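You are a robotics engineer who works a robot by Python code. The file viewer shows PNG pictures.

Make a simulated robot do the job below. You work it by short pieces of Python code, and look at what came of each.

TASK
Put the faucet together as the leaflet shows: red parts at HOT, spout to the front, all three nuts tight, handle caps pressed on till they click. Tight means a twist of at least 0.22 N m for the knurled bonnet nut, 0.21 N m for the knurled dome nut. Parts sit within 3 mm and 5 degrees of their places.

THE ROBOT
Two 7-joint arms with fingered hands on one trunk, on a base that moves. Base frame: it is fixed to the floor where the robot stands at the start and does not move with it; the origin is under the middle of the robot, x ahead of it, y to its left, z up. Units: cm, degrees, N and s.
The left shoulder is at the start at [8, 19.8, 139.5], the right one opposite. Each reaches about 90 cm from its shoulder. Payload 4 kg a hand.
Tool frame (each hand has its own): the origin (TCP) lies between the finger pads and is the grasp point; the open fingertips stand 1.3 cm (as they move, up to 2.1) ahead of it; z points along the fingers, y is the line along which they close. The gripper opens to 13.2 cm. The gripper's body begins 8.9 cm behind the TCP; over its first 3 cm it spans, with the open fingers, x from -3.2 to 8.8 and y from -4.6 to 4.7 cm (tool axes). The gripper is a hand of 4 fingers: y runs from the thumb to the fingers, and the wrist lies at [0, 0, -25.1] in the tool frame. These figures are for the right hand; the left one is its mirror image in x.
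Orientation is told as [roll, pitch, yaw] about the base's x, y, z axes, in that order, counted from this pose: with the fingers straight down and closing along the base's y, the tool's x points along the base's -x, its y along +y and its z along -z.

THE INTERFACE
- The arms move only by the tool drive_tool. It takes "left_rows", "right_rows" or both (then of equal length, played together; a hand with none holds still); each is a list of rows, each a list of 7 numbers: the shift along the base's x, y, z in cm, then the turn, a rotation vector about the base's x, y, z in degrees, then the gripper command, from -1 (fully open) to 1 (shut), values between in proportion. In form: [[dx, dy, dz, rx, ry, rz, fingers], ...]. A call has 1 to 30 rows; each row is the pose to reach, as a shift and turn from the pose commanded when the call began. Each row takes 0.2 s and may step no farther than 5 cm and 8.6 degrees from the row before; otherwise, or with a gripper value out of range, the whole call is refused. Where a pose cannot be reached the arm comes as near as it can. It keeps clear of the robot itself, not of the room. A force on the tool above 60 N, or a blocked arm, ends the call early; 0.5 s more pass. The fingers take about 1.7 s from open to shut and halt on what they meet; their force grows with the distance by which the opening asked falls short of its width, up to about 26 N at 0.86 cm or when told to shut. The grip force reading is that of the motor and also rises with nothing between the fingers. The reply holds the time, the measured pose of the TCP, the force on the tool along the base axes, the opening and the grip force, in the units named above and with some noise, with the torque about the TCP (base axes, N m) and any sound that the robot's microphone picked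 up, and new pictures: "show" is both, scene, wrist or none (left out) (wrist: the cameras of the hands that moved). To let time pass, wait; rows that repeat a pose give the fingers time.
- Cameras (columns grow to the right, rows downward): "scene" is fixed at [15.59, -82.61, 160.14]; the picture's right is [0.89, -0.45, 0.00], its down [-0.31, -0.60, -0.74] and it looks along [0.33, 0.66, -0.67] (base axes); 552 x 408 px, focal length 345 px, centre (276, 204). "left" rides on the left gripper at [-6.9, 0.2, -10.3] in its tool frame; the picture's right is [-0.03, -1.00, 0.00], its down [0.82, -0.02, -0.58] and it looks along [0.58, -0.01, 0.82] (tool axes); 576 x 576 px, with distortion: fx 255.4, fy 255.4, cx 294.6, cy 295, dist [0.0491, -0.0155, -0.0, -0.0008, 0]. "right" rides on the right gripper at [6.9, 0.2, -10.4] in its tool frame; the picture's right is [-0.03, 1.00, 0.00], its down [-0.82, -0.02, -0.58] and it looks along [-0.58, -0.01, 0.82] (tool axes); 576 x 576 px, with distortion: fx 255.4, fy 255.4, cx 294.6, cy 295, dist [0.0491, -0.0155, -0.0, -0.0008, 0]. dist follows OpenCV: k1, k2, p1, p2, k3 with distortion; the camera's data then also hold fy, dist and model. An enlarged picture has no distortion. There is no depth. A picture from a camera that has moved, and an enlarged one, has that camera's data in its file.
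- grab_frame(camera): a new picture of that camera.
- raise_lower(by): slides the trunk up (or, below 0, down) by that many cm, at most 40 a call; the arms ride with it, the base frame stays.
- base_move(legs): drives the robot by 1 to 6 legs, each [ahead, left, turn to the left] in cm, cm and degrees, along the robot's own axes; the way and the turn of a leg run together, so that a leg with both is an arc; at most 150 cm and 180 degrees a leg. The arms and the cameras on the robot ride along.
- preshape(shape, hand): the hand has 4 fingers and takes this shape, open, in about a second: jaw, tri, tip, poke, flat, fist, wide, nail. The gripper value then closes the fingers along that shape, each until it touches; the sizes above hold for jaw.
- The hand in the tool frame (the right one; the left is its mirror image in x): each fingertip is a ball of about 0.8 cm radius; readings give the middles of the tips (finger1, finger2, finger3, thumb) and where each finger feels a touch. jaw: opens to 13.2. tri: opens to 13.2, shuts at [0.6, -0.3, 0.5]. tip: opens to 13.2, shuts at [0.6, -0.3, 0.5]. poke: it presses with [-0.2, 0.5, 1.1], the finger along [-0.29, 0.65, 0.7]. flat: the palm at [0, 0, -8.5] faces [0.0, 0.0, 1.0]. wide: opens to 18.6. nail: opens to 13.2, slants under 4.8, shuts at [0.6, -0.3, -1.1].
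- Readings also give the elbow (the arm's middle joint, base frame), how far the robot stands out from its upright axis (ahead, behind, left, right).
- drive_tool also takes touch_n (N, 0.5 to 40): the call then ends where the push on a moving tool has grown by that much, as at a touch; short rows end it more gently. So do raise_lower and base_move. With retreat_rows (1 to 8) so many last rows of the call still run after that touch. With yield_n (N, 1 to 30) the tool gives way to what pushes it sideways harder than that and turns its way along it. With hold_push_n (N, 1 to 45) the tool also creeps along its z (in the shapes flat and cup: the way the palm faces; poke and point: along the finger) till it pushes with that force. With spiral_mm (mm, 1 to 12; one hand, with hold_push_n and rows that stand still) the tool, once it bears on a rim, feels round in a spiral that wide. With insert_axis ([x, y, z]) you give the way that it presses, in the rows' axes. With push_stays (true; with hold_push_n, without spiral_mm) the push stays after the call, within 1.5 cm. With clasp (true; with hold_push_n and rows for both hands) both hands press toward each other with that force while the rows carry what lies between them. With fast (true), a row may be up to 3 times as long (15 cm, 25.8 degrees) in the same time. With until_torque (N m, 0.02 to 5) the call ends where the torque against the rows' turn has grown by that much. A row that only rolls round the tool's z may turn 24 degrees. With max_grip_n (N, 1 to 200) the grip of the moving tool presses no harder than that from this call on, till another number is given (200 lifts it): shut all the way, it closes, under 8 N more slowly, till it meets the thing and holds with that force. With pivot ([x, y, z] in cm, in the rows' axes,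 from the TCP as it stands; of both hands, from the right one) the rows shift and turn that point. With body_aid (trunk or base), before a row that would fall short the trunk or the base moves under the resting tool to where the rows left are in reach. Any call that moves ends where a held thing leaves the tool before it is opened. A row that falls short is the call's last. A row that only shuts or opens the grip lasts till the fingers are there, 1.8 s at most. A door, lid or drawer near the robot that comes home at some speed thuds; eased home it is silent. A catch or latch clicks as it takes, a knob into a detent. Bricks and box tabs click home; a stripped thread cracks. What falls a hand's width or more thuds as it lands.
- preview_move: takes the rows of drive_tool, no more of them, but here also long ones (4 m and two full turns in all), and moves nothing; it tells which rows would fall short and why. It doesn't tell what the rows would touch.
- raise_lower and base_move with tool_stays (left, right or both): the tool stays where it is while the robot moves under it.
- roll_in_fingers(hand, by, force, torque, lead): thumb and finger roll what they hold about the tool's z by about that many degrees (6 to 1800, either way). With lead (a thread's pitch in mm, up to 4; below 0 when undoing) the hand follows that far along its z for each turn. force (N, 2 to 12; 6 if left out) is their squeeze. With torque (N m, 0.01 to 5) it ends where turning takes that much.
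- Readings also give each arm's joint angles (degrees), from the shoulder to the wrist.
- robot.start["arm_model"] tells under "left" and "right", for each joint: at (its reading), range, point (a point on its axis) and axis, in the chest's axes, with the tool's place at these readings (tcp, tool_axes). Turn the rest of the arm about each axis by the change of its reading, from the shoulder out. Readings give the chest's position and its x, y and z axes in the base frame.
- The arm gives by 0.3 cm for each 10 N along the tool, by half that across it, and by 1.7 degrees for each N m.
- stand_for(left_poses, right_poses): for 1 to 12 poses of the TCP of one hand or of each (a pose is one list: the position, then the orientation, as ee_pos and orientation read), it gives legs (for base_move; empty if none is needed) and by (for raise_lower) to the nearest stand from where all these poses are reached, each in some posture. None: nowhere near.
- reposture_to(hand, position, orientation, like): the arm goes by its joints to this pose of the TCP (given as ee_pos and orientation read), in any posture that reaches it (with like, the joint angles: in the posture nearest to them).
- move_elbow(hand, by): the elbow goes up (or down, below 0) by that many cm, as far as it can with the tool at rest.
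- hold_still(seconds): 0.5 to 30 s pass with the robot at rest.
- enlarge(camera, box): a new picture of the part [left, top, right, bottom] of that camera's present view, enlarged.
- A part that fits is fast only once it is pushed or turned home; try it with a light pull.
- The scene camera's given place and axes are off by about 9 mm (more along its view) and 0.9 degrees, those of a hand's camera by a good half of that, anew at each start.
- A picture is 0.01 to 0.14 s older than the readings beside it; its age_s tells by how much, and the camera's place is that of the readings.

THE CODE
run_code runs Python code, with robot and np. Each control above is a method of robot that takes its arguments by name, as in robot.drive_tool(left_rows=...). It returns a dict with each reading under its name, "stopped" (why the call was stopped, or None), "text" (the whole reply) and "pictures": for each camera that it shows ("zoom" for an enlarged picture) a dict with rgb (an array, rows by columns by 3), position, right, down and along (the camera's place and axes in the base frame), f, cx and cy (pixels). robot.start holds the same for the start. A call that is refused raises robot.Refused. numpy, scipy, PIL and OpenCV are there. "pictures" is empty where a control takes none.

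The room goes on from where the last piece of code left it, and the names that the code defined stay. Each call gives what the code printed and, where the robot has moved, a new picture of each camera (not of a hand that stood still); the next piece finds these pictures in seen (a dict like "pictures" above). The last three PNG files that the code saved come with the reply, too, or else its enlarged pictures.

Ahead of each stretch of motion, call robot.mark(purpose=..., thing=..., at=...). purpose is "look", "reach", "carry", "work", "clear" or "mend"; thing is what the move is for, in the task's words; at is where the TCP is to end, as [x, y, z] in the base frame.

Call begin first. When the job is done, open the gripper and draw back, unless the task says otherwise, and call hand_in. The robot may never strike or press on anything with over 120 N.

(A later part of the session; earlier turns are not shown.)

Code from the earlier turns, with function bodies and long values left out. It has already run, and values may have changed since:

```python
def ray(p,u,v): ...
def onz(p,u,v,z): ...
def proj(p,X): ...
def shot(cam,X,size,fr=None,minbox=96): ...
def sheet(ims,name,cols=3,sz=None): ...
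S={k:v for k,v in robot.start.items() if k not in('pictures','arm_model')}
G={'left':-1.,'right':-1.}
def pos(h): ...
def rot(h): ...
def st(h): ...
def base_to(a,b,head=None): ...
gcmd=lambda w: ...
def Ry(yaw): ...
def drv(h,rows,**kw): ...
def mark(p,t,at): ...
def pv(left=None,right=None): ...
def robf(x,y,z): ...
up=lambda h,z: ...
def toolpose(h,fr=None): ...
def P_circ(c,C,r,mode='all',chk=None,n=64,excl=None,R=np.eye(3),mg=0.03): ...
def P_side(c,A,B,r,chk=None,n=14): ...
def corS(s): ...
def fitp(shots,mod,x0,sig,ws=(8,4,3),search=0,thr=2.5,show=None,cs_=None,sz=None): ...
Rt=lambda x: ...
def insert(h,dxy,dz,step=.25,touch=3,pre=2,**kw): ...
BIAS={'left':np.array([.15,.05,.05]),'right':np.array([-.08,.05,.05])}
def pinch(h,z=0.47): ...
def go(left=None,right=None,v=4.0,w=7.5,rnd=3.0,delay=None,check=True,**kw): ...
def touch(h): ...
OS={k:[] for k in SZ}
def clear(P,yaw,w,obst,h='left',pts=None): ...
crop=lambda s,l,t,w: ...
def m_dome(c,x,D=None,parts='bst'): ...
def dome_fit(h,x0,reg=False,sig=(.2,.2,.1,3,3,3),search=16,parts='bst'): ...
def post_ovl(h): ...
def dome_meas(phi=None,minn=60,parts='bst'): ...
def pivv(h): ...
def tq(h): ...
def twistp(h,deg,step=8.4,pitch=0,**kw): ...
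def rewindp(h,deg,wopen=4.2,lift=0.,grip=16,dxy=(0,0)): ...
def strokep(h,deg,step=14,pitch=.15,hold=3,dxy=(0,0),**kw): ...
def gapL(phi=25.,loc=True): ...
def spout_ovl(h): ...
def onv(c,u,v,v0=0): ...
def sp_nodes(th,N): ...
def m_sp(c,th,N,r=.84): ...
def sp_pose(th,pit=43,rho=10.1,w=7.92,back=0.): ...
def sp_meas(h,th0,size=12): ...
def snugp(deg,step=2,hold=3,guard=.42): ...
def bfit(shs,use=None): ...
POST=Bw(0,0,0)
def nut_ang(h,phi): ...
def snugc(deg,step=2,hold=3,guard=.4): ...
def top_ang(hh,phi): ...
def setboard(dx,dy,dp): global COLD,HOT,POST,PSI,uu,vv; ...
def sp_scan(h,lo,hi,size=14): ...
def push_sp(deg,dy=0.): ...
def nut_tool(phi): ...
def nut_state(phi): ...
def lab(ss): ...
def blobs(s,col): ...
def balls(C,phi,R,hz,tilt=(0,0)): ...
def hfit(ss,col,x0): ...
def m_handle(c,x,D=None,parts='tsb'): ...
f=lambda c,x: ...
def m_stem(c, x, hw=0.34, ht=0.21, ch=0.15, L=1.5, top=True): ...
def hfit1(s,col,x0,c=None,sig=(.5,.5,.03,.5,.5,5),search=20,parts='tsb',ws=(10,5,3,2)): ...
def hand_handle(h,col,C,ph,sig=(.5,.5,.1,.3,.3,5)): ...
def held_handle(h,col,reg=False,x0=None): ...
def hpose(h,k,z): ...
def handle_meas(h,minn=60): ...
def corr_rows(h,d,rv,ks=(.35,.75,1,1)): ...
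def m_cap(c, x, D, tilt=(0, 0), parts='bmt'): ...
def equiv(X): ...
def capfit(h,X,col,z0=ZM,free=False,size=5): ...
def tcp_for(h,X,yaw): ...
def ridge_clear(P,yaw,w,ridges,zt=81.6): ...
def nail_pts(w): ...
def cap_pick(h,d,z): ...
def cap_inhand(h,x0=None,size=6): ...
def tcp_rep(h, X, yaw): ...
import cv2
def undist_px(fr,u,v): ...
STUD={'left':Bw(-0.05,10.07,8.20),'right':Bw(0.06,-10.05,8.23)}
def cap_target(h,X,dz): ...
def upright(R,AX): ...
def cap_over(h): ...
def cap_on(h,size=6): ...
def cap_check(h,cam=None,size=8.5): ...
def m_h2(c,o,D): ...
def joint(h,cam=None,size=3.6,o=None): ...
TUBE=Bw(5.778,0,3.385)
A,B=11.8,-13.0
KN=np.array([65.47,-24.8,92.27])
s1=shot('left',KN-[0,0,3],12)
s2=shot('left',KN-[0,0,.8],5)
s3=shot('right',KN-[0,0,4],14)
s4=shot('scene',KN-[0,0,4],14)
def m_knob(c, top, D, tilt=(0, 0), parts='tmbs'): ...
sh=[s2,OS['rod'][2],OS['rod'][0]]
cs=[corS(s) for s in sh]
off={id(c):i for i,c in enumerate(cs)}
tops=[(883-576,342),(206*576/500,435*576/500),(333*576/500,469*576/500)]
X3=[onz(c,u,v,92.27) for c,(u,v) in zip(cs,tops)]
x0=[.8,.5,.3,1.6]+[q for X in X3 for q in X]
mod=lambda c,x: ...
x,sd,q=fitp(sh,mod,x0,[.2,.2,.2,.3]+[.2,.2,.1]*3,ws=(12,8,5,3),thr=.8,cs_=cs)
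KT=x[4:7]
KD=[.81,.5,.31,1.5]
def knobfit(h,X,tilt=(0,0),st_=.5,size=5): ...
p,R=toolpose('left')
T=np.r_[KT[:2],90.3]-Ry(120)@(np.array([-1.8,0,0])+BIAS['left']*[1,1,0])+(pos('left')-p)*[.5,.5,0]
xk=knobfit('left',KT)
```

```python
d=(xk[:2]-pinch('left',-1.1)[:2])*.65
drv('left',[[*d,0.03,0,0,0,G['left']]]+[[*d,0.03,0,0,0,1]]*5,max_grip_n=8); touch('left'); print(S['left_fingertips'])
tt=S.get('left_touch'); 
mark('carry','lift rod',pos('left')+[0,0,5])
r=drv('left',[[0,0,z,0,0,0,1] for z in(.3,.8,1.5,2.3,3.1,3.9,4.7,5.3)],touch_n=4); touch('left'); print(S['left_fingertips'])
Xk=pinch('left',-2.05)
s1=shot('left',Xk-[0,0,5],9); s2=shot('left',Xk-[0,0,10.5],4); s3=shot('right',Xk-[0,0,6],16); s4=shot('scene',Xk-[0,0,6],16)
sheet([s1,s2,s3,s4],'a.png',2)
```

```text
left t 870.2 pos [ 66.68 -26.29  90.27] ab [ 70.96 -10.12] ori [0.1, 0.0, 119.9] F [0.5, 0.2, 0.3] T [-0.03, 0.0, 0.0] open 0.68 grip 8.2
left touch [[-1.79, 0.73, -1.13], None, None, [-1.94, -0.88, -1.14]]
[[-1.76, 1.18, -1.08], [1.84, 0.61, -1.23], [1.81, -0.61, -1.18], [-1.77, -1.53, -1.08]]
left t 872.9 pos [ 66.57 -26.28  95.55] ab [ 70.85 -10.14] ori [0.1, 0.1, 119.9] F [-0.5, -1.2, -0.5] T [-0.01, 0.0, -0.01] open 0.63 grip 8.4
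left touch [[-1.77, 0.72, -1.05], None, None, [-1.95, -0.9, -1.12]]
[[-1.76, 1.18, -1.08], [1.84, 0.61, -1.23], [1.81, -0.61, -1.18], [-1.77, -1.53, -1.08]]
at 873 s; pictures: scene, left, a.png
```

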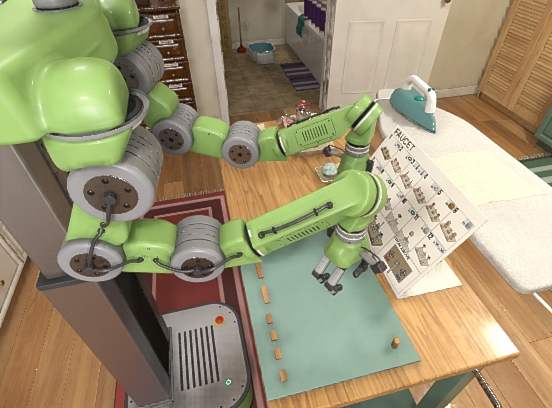

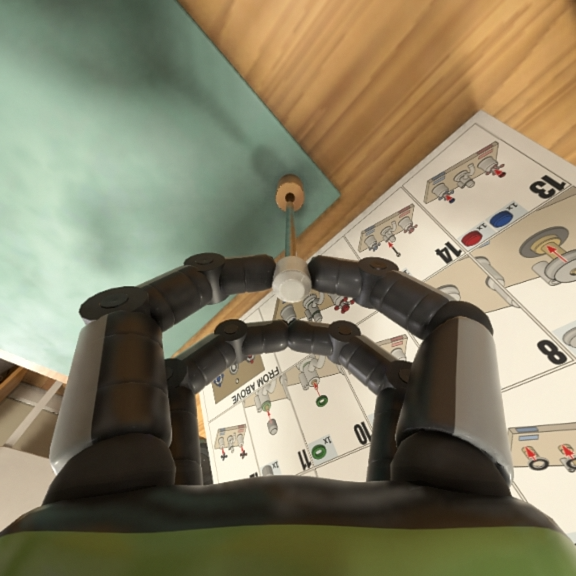

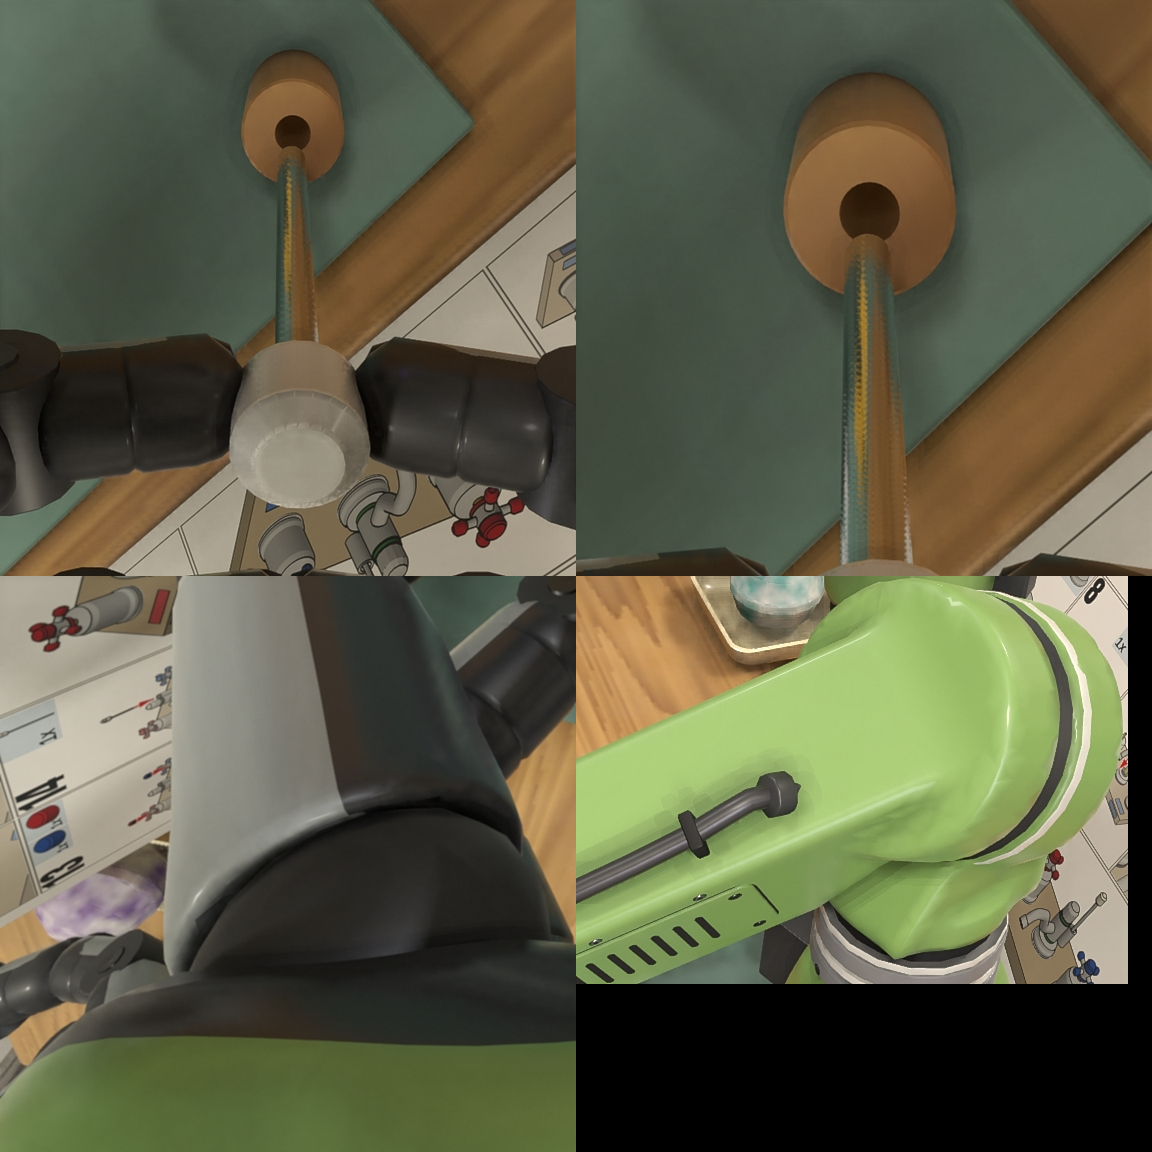

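```python
def m_rod(c,top,tilt,L,rr=.3):
    R=Rt(tilt); o=np.array(top[:3]); z=R[:,2]
    return m_knob(c,top,KD,tilt,'tmb')+P_side(c,o-z*3.6,o-z*(L-.4),rr,n=20)
def rodfit(h,top0,tilt0,L,size=9,rr=.3):
    s=shot(h,top0-[0,0,4],size); c=corS(s)
    cy=proj(c,top0-[0,0,.9])[0]; wd=abs(proj(c,top0-[0,0,.9]+rot(h)[:,1]*.62)[0][0]-cy[0])
    s['keep']=lambda uv: (np.abs(uv[:,0]-cy[0])<wd)|(uv[:,1]>proj(c,top0-[0,0,.3])[0][1])
    x,sd,q=fitp([s],lambda c,x:m_rod(c,x[:3],x[3:5],L,x[5]),[*top0,*tilt0,rr],[.3,.3,.3,3,3,.05],ws=(10,6,4,3),thr=.8,cs_=[c],search=16)
    print('rod',np.round(x,2),np.round(sd,2),q); return x,s,c
x,s,c=rodfit('left',Xk,(0,0),11); ims=fitp.ims
c2=corS(s2); o,d=ray(c2,292,236); z=Rt(x[3:5])[:,2]
# point on the axis whose near rim lies on this ray
best=min(np.arange(9,13,.02),key=lambda L: abs(np.linalg.norm(np.cross(x[:3]-z*L-o,d/np.linalg.norm(d)))-.22)+(0 if proj(c2,x[:3]-z*L)[0][1]>236 else 9)); print('L',best)
print('hole',onz(c2,293,213,84.21))
p,R=toolpose('left'); rodT=R.T@(x[:3]-p); rodA=R.T@z; print(rodT,rodA); sheet(ims,'a.png',1)
```

```text
rod [ 65.79 -24.7   97.75   0.28   0.37   0.23] [0.01 0.02 0.03 0.41 0.26 0.01] (124, 0.46)
L 11.899999999999938
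hole [ 65.58 -24.64  84.21]
[-1.71 -0.11 -2.19] [ 0.01 -0.   -1.  ]
at 873 s; pictures: a.png
```

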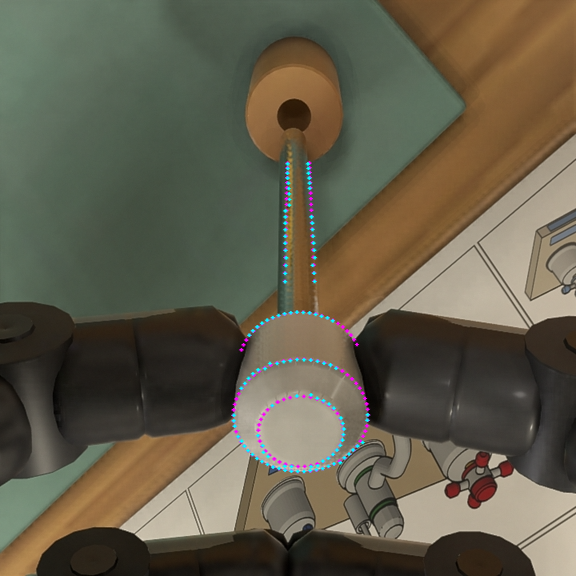

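```python
Lc=robf(58.5,11,103.5)
mark('carry','lift rod',np.r_[TUBE[:2],92])
go(left=[(up('left',99),120,1),(Lc,120,1)],v=2.8)
base_to(12.0,29.5); st('left'); st('right'); touch('left')
p,R=toolpose('left'); x,s,c=rodfit('left',p+R@rodT,(0,0),11.5); ims=fitp.ims
tipW=x[:3]-Rt(x[3:5])[:,2]*11.5; print('tip',tipW)
sheet(ims+[shot('left',TUBE,6),shot('right',x[:3]-[0,0,6],16),shot('scene',x[:3]-[0,0,6],16)],'a.png',2)
```

```text
left t 875.0 pos [ 68.81 -17.13 103.44] ab [70.91 -0.72] ori [-0.2, 0.0, 119.9] F [0.4, 0.7, 0.0] T [0.0, 0.01, 0.0] open 0.63 grip 7.6
base [11.91 29.93] -13.5 chest [19.19, 26.4, 129.89]
left t 877.5 pos [ 78.06  23.44 103.38] ab [70.5  40.89] ori [0.0, 0.0, 119.1] F [0.5, 0.5, -0.7] T [-0.01, 0.02, 0.01] open 0.63 grip 7.9
right t 877.5 pos [57.52 -7.76 95.58] ab [57.75  5.78] ori [-0.1, -0.2, 101.5] F [1.3, 0.6, 0.4] T [-0.02, -0.02, -0.02] open 3.76 grip 0.1
left touch [[-1.82, 0.53, -1.13], None, None, [-1.92, -0.96, -1.12]]
rod [ 77.25  24.99 105.63   0.29   0.54   0.28] [0.01 0.02 0.04 0.38 0.23 0.01] (135, 0.45)
tip [77.14 25.05 94.13]
at 878 s; pictures: scene, right, left, a.png
```

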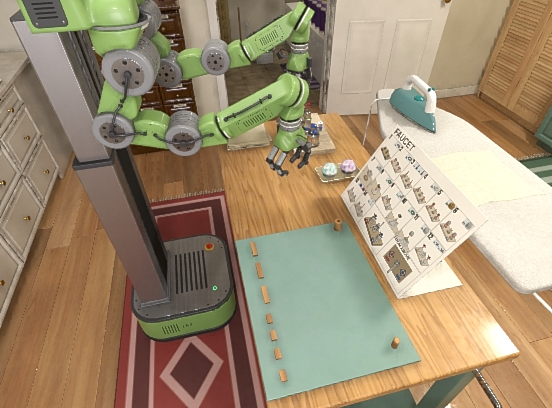

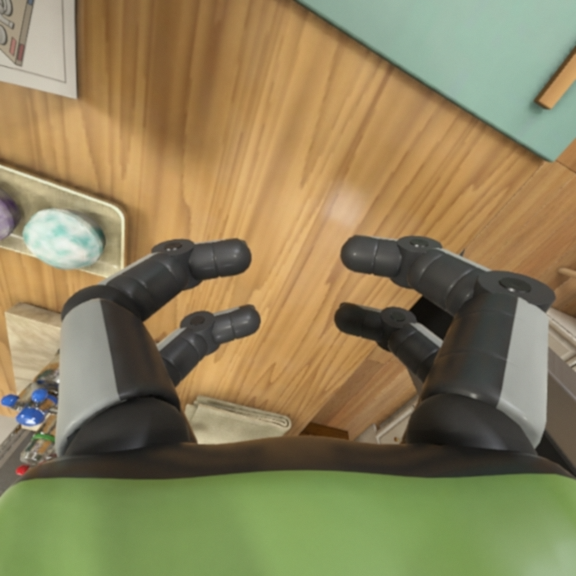

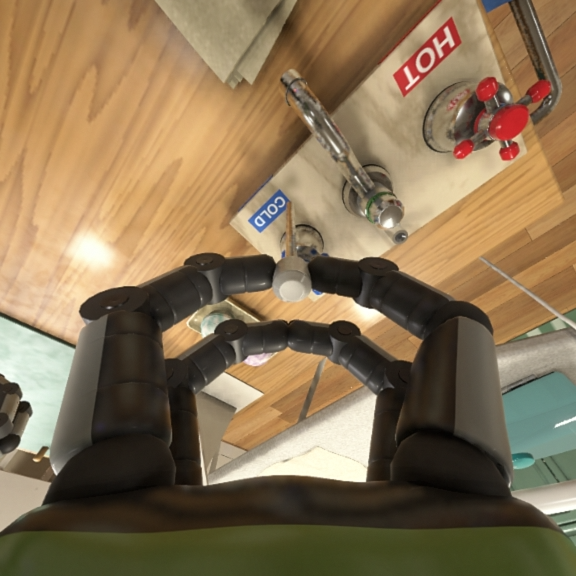

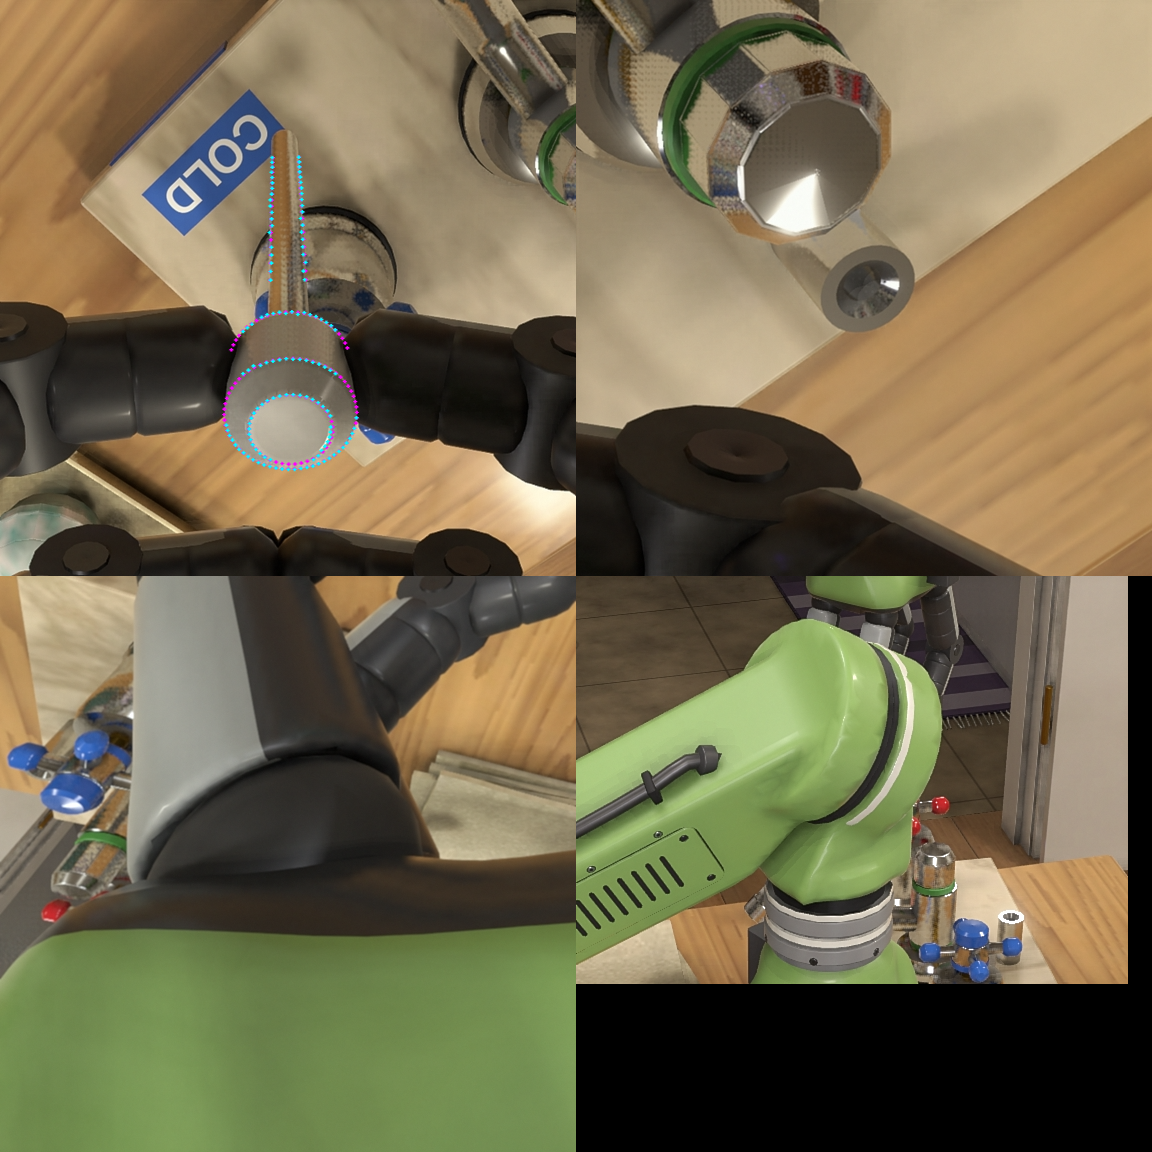

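```python
p,R=toolpose('left'); rodT=R.T@(x[:3]-p); rodA=R.T@Rt(x[3:5])[:,2]; print(rodT,rodA); LR=11.5
Rg=Ry(120)
tipT=rodT-rodA*LR
T=np.r_[TUBE[:2],TUBE[2]+1.2]-Rg@tipT+(pos('left')-p)*.5
wl=[(np.r_[T[:2],103.2],Rg,1),(T,Rg,1)]; print(T,pv(wl,None))
go(left=wl,v=2.6,rnd=2.0); touch('left')
def rod_over(h='left'):
    p,R=toolpose(h); x,s,c=rodfit(h,p+R@rodT,(0,0),LR,rr=.28); im=fitp.ims[0]
    tip=x[:3]-Rt(x[3:5])[:,2]*LR
    s=shot(h,TUBE,4,minbox=64); c=corS(s); u0=proj(c,tip)[0]; wd=abs(proj(c,tip+R[:,1]*.36)[0][0]-u0[0])
    s['keep']=lambda uv: (np.abs(uv[:,0]-u0[0])>wd)|(uv[:,1]<u0[1]-wd)
    y,sd,q=fitp([s],lambda c,y:[P_circ(c,y[:3],.89,'all'),P_circ(c,y[:3],y[3],'all',n=48)],[*TUBE,.6],[.4,.4,.01,.06],ws=(16,8,5,3),thr=1,cs_=[c],search=30)
    im2=fitp.ims[0]
    for pp in proj(c,P_circ(c,tip,.22,n=16)[0]): cv2.circle(im2,(int(pp[0]),int(pp[1])),2,(255,255,0),-1)
    print('tube',np.round(y,2),q,'tip',np.round(tip,2),'d',np.round(y[:3]-tip,2)); return y[:3],tip,x,[im,im2,s['rgb']]
o=rod_over(); sheet(o[3]+[shot('scene',TUBE+[0,0,4],10)],'a.png',2)
```

```text
[-1.69 -0.13 -2.18] [ 0.01 -0.01 -1.  ]
[92.17 24.76 96.21] every row is in reach
left t 880.8 pos [91.99 24.46 96.27] ab [83.82 45.11] ori [0.0, -0.1, 120.2] F [0.1, 0.0, -0.7] T [0.02, 0.0, 0.0] open 0.63 grip 8.1
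left touch [[-1.81, 0.67, -1.03], None, None, [-1.91, -0.87, -1.08]]
rod [91.32 25.97 98.54  0.2  -0.17  0.23] [0.01 0.02 0.03 0.36 0.23 0.01] (129, 0.34)
tube [91.29 26.19 85.72  0.6 ] (90, 0.56) tip [91.36 26.01 87.04] d [-0.07  0.18 -1.31]
at 881 s; pictures: scene, right, left, a.png
```

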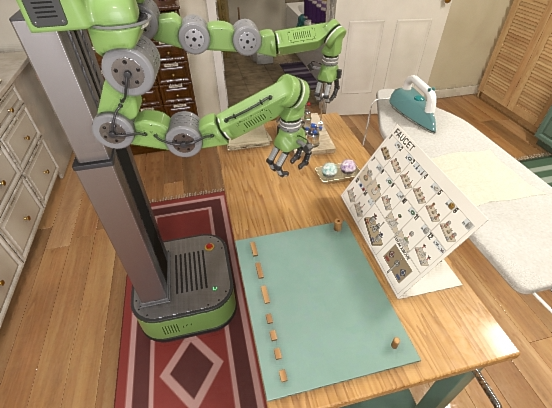

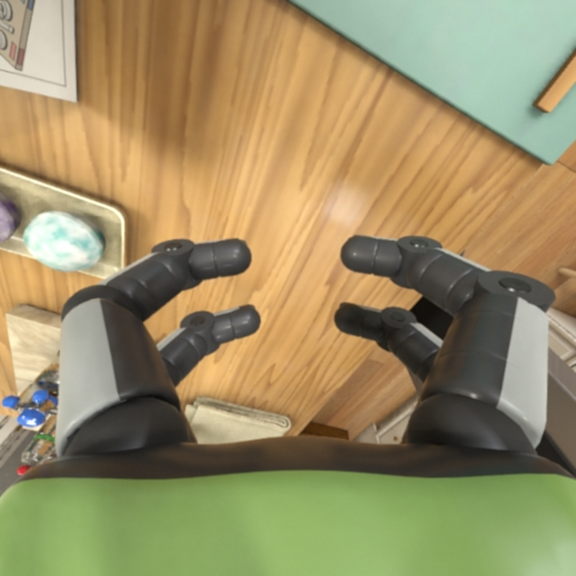

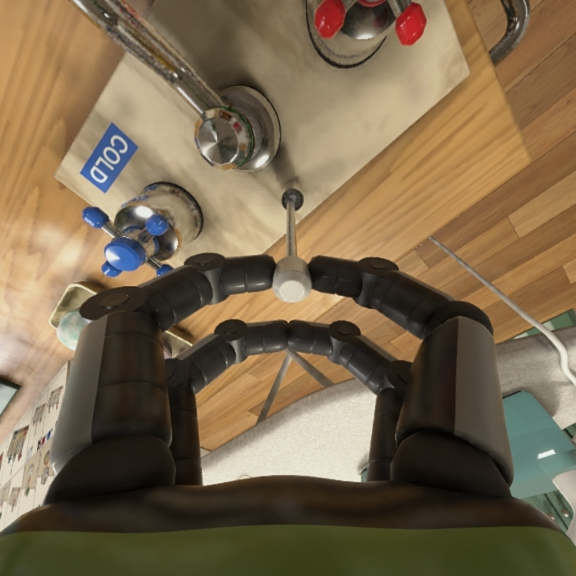

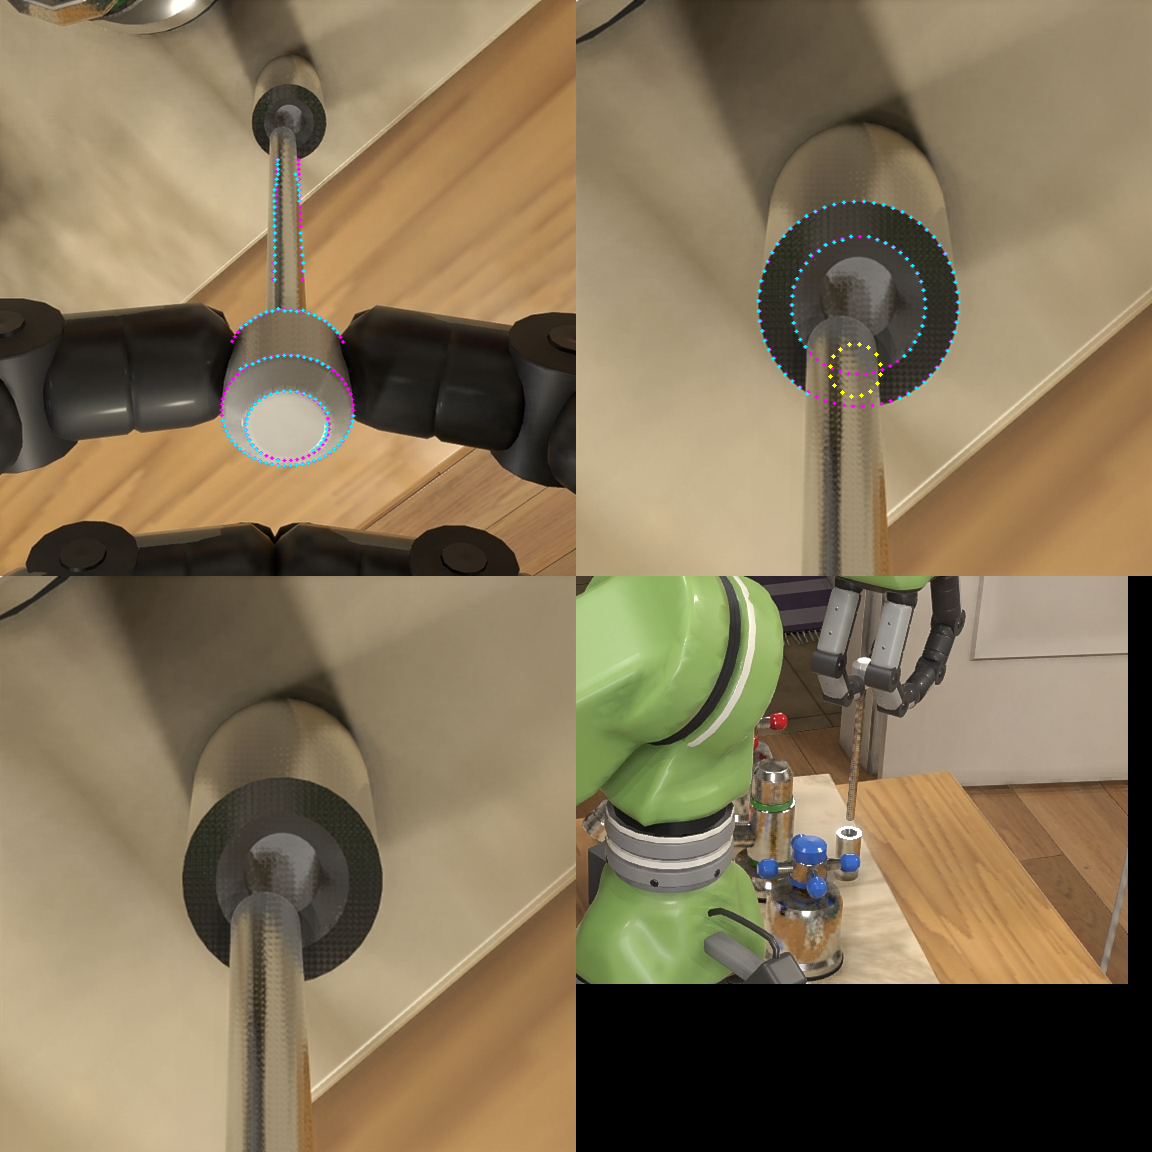

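```python
s=shot('left',TUBE,4,minbox=64); c=corS(s)
tp=onz(c,266,348,o[1][2]); print(tp, o[0]-tp)
sc=shot('scene',TUBE+[0,0,4],10); cS=corS(sc)
o1,d1=ray(cS,850-576,820-576); o2,d2=ray(cS,849-576,833-576)
print('scene: tip at z', [np.round(o1+d1*(26.2-o1[1])/d1[1],2)], 'tube',np.round(o2+d2*(26.2-o2[1])/d2[1],2))
```

```text
[91.16 26.11 87.04] [ 0.13  0.08 -1.31]
scene: tip at z [array([91.04, 26.2 , 86.86])] tube [91.05 26.2  85.83]
at 881 s; pictures: 3404_zoom.png, 3406_zoom.png
```

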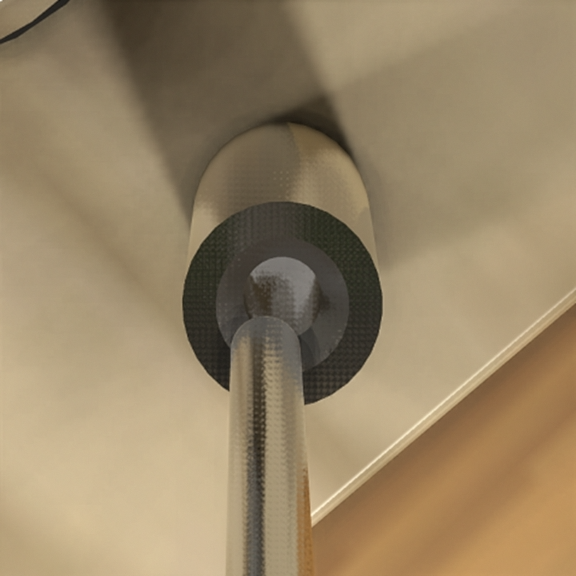

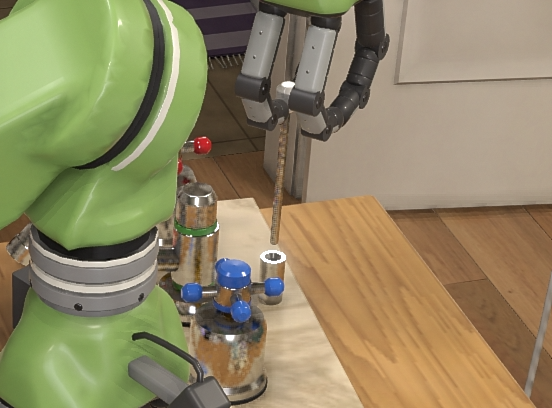

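```python
obst={'dome':(POST,1.6,91.8),'hot':(STUD['left'],3.4,91.4),'cold':(STUD['right'],3.4,91.4)}
print([clear(pos('left')-[0,0,dz],120,w,obst,'left',pts=nail_pts) for dz,w in ((5.2,1.2),(5.2,3.4),(6.6,3.4))])
mark('carry','lift rod',pos('left')-[0,0,4.7])
r=insert('left',[.06,.09],5.2,step=.3,touch=2.5,pre=1); touch('left')
p,R=toolpose('left'); x,s,c=rodfit('left',p+R@rodT,(0,0),7.5,rr=.28)
sheet(fitp.ims+[shot('left',TUBE,4,minbox=64),shot('scene',TUBE+[0,0,4],10)],'a.png',2)
```

```text
[{'dome': 2.21, 'hot': 7.12, 'cold': 3.58}, {'dome': 2.09, 'hot': 7.06, 'cold': 2.78}, {'dome': 1.97, 'hot': 6.94, 'cold': 2.03}]
STOPPED: stopped in row 19 (left hand): the force on the tool changed by as much as was asked; the commanded pose now lies on the row's line, as far along as the tool got
left t 885.2 pos [91.97 24.56 91.63] ab [83.77 45.21] ori [0.0, -0.1, 120.2] F [-0.1, 0.2, -0.3] T [-0.04, 0.02, 0.01] open 0.63 grip 7.7
  > left hand out of reach, approached as far as the arm can: row 19 (row 19: the arm is stretched; short by 0.4 cm and 0.0 degrees)
left touch [[-1.8, 0.7, -1.17], None, None, [-1.96, -0.94, -1.26]]
rod [91.2  25.99 93.98  0.25 -0.64  0.3 ] [0.01 0.02 0.04 0.4  0.24 0.01] (129, 0.25)
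at 885 s; pictures: scene, left, a.png
```

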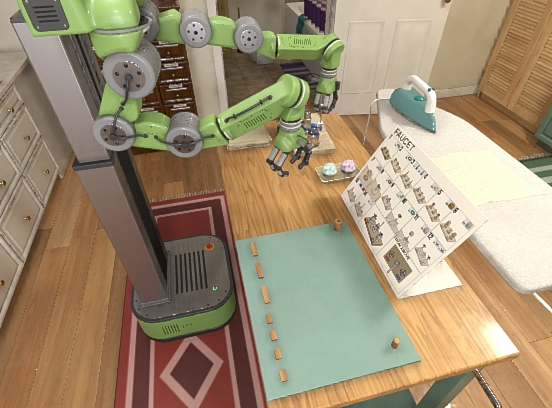

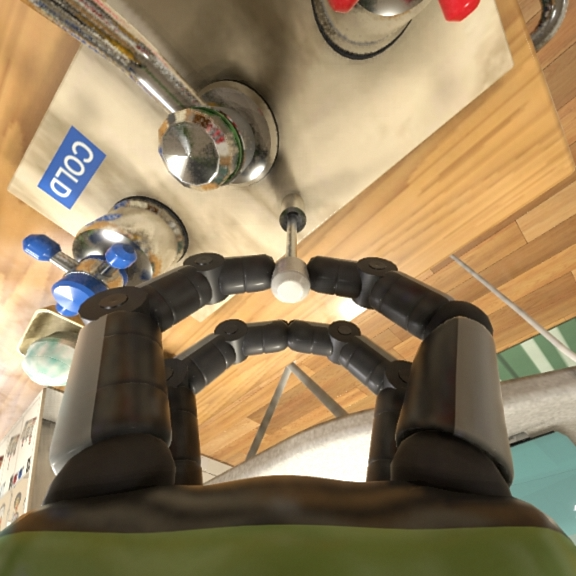

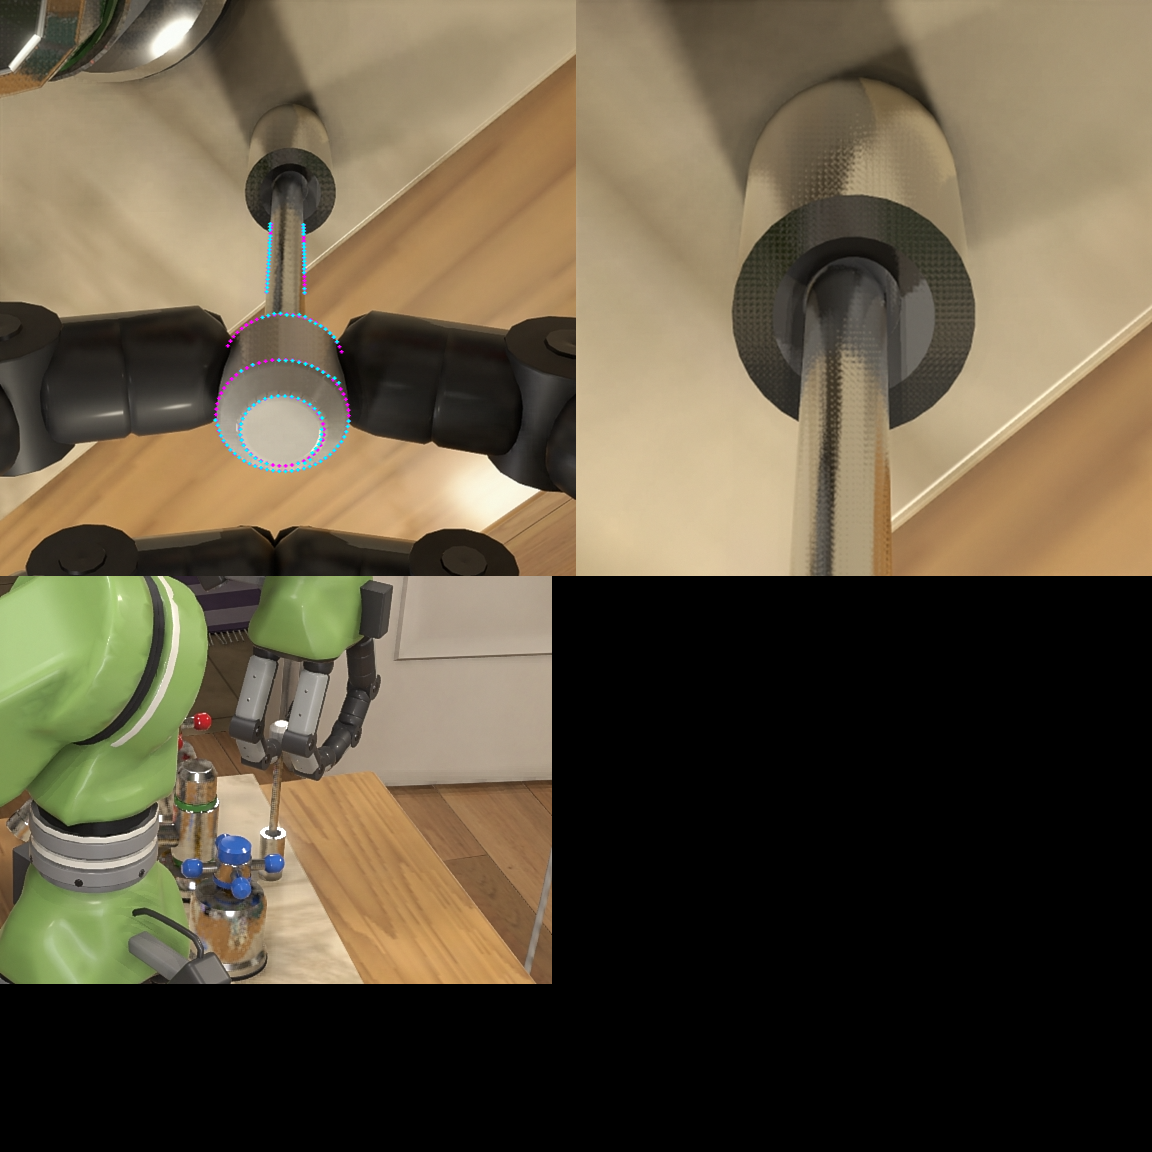

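```python
mark('clear','lift rod',pos('left')+[0,0,6])
g=gcmd(3.6)
drv('left',[[0,0,0.05,0,0,0,g],[0,0,.3,0,0,0,g],[0,0,1.2,0,0,0,g],[0,0,2.6,0,0,0,g],[0,0,4.2,0,0,0,g],[0,0,5.5,0,0,0,g],[0,0,6.2,0,0,0,g]]); touch('left')
xk=knobfit('left',np.array([91.25,26.1,93.9]),st_=2); ims=fitp.ims
s=shot('left',TUBE,4,minbox=64); c=corS(s)
y,sd,q=fitp([s],lambda c,y:[P_circ(c,y[:3],.89,'near',mg=-.02)],[*TUBE],[.4,.4,.01],ws=(16,8,5,3),thr=1,cs_=[c],search=30); print('tube',y,q)
print('lean deg',np.degrees(np.hypot(*(xk[:2]-y[:2]))/(xk[2]-84)))
sheet(ims+fitp.ims+[shot('left',POST+[0,0,9.3],5),shot('scene',TUBE+[0,0,4],10)],'a.png',2)
```

```text
left t 888.6 pos [92.03 24.52 97.98] ab [83.84 45.18] ori [0.1, -0.1, 120.1] F [1.3, 1.1, 0.0] T [-0.02, 0.04, 0.01] open 3.54 grip 0.1
left touch None
knob [91.5  26.06 93.77 -0.08 -2.13] [0.02 0.03 0.09 0.64 0.62] (61, 1.13)
tube [91.46 26.19 85.72] (31, 0.23)
lean deg 0.7950826725567252
at 889 s; pictures: scene, left, a.png
```

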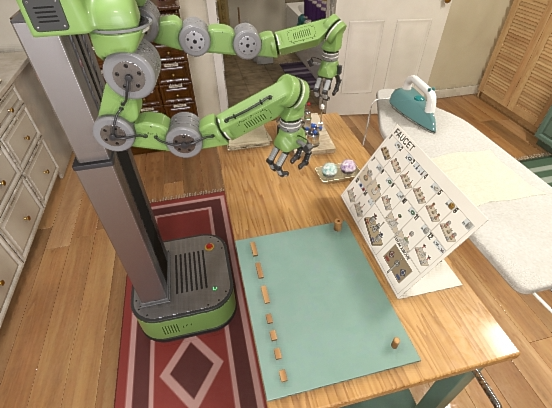

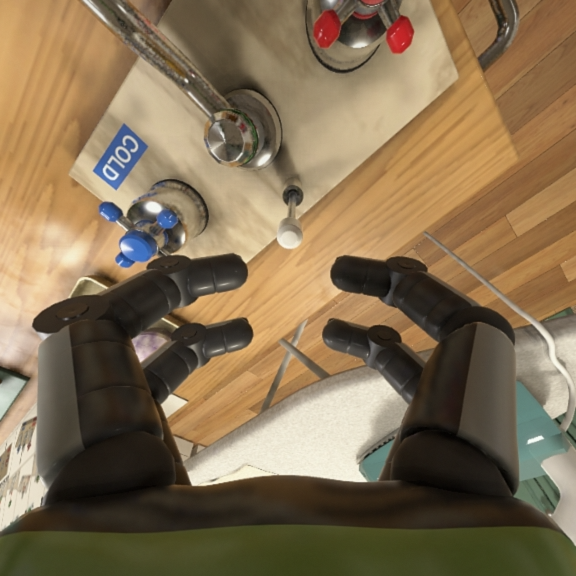

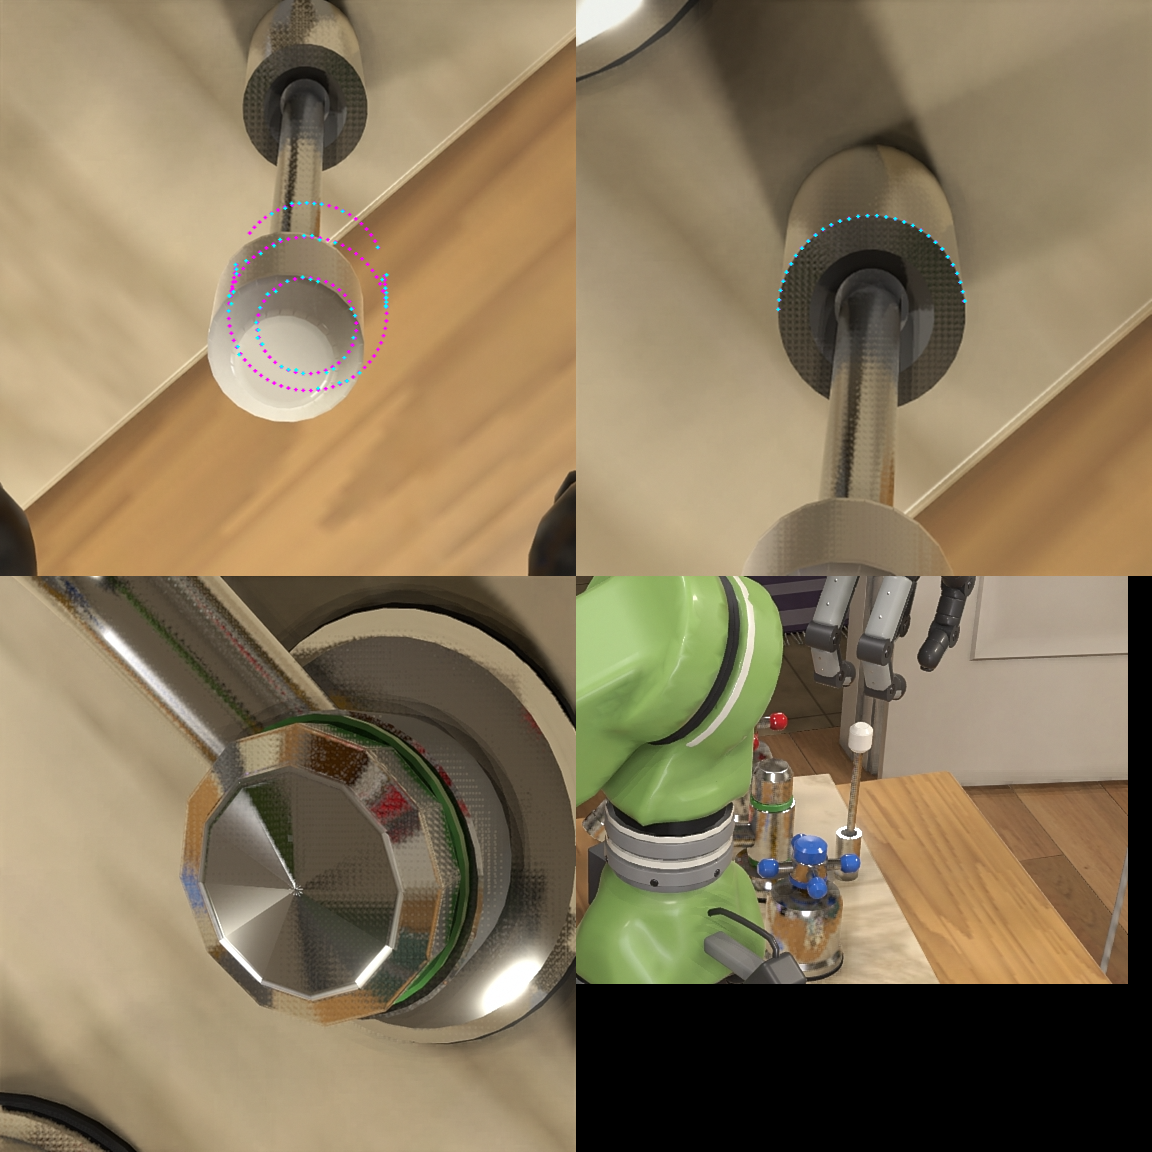

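```python
s=shot('left',np.array([91.25,26.1,93.9])-[0,0,.7],5); c=corS(s); X=onz(c,284,362,93.9)
xk,sd,q=fitp([s],lambda c,x:m_knob(c,x[:3],KD,x[3:5]),[*X,0,0],[.4,.4,.3,2,2],ws=(10,6,4,3),thr=.8,cs_=[c]); ims=fitp.ims
print(np.round(xk,2),q,'lean',np.degrees(np.hypot(*(xk[:2]-y[:2]))/(xk[2]-84.0)).round(1))
b=nut_ang('left',28.5); ims.append(b[2])
sheet(ims,'a.png',2)
```

```text
[91.48 25.65 93.87  2.33 -0.61] (136, 0.36) lean 3.2
locate left [-0.07 -0.19 -0.12  0.03  0.02 -0.04] sd [0.03 0.03 0.03] good 122 of 187 0.33
left nut [85.73 28.08 89.16 27.96] angle 27.955726402145828 (63, 0.52)
at 889 s; pictures: a.png
```

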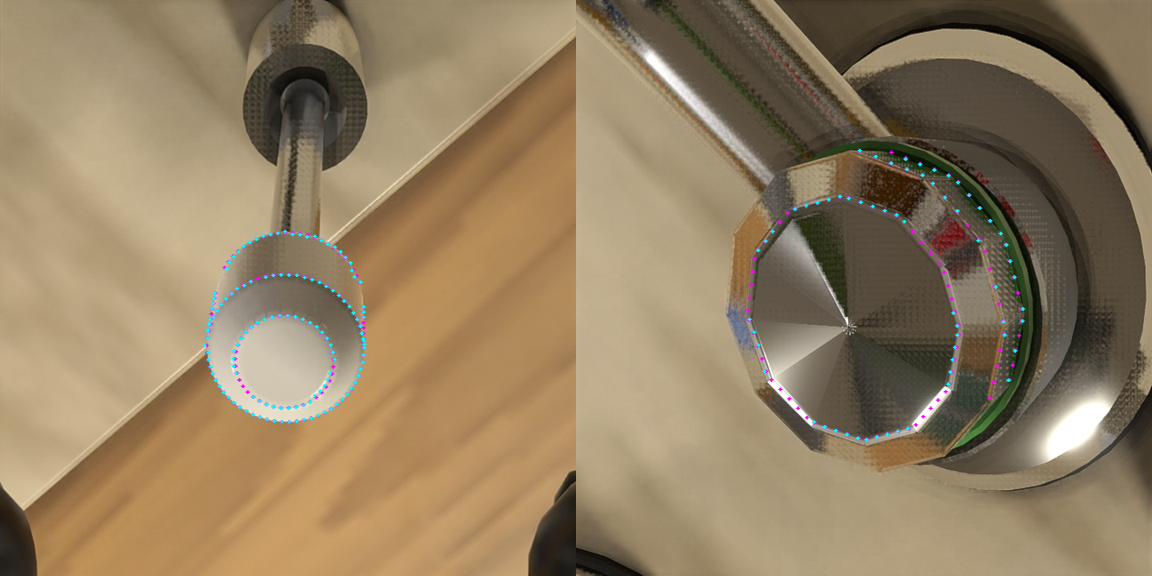

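```python
p,R=toolpose('left')
kc=xk[:3]+np.array([0,.04,-.85])   # knob centre at pinch height, same camera model as the picture it was fitted in
dlt=xk[:2]-y[:2]; print('offset',dlt)
xk2=knobfit('left',xk[:3]+np.r_[corS(shot('left',TUBE,4))['position']-c['position']],tilt=(2.5,0),st_=1.5)
kc=xk2[:3]+np.array([0,.04,-.85]); mv=kc-pinch('left',-1.1); print('move',mv)
T=pos('left')+mv; g=G['left']
print(pv([(T+[0,0,3],120,g),(T,120,g)],None))
```

```text
offset [ 0.02 -0.54]
knob [91.3  25.81 93.84  2.57 -0.62] [0.01 0.01 0.04 0.37 0.37] (136, 0.38)
move [ 0.03 -0.06 -6.  ]
every row is in reach
at 889 s; pictures: scene, 3438_zoom.png, 3440_zoom.png
```

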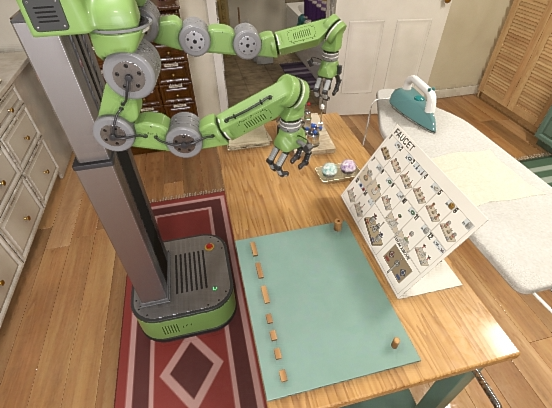

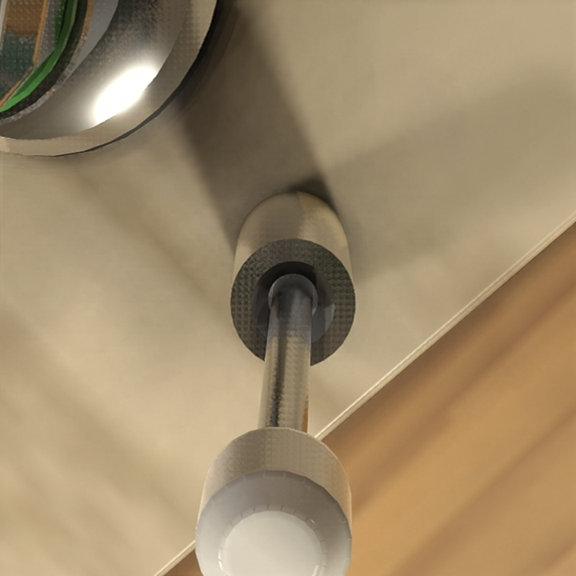

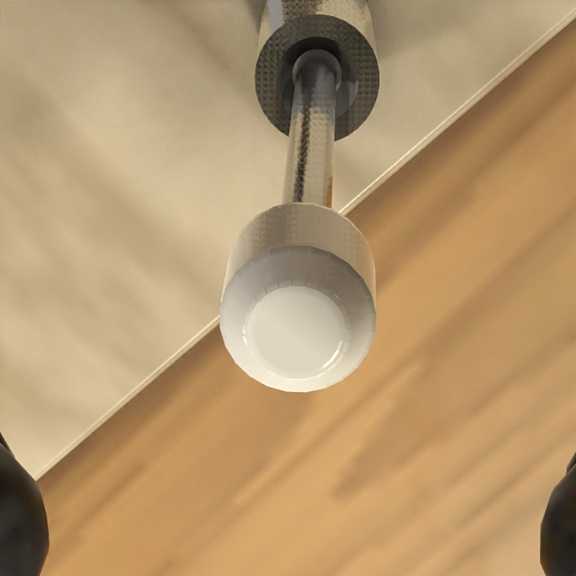

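```python
mark('mend','lift rod',T+[0,.5,0])
go(left=[(T+[0,0,3],120,gcmd(3.0)),(T,120,gcmd(3.0))],v=2.0)
def lean(h='left',X=None):
    s=shot(h,TUBE,4,minbox=64); c=corS(s)
    y,sd,q=fitp([s],lambda c,y:[P_circ(c,y[:3],.89,'near',mg=-.05)],[*TUBE],[.4,.4,.01],ws=(16,8,5,3),thr=1,cs_=[c],search=30); im=fitp.ims[0]
    s=shot(h,np.array([*y[:2],93.2]),5); c=corS(s); best=None
    for d in ((0,0),(0,-.5),(0,.4),(.4,0),(-.4,0)):
        x,sd,q=fitp([s],lambda c,x:m_knob(c,x[:3],KD,x[3:5],'tmb'),[y[0]+d[0],y[1]+d[1],93.88,0,0],[.4,.4,.1,2,2],ws=(12,8,5,3),thr=.8,cs_=[c],search=16)
        sc=q[0]/(q[1]+.3)
        if best is None or sc>best[0]: best=(sc,x,q,fitp.ims[0])
    x=best[1]; print('tube',np.round(y,2),'knob',np.round(x,2),best[2],'offset',np.round(x[:2]-y[:2],2)); return y,x,[im,best[3]]
y,xk,ims=lean(); print('pinch',pinch('left',-1.1)); sheet(ims,'a.png',2)
```

```text
left t 889.9 pos [92.08 24.52 91.97] ab [83.89 45.19] ori [-0.1, 0.2, 120.2] F [0.0, -0.5, 0.4] T [-0.02, -0.01, -0.02] open 2.91 grip 0.0
tube [91.37 26.22 85.72] knob [91.39 25.67 93.9   2.29 -0.58] (117, 0.39) offset [ 0.02 -0.55]
pinch [91.27 25.94 93.02]
at 890 s; pictures: scene, left, a.png
```

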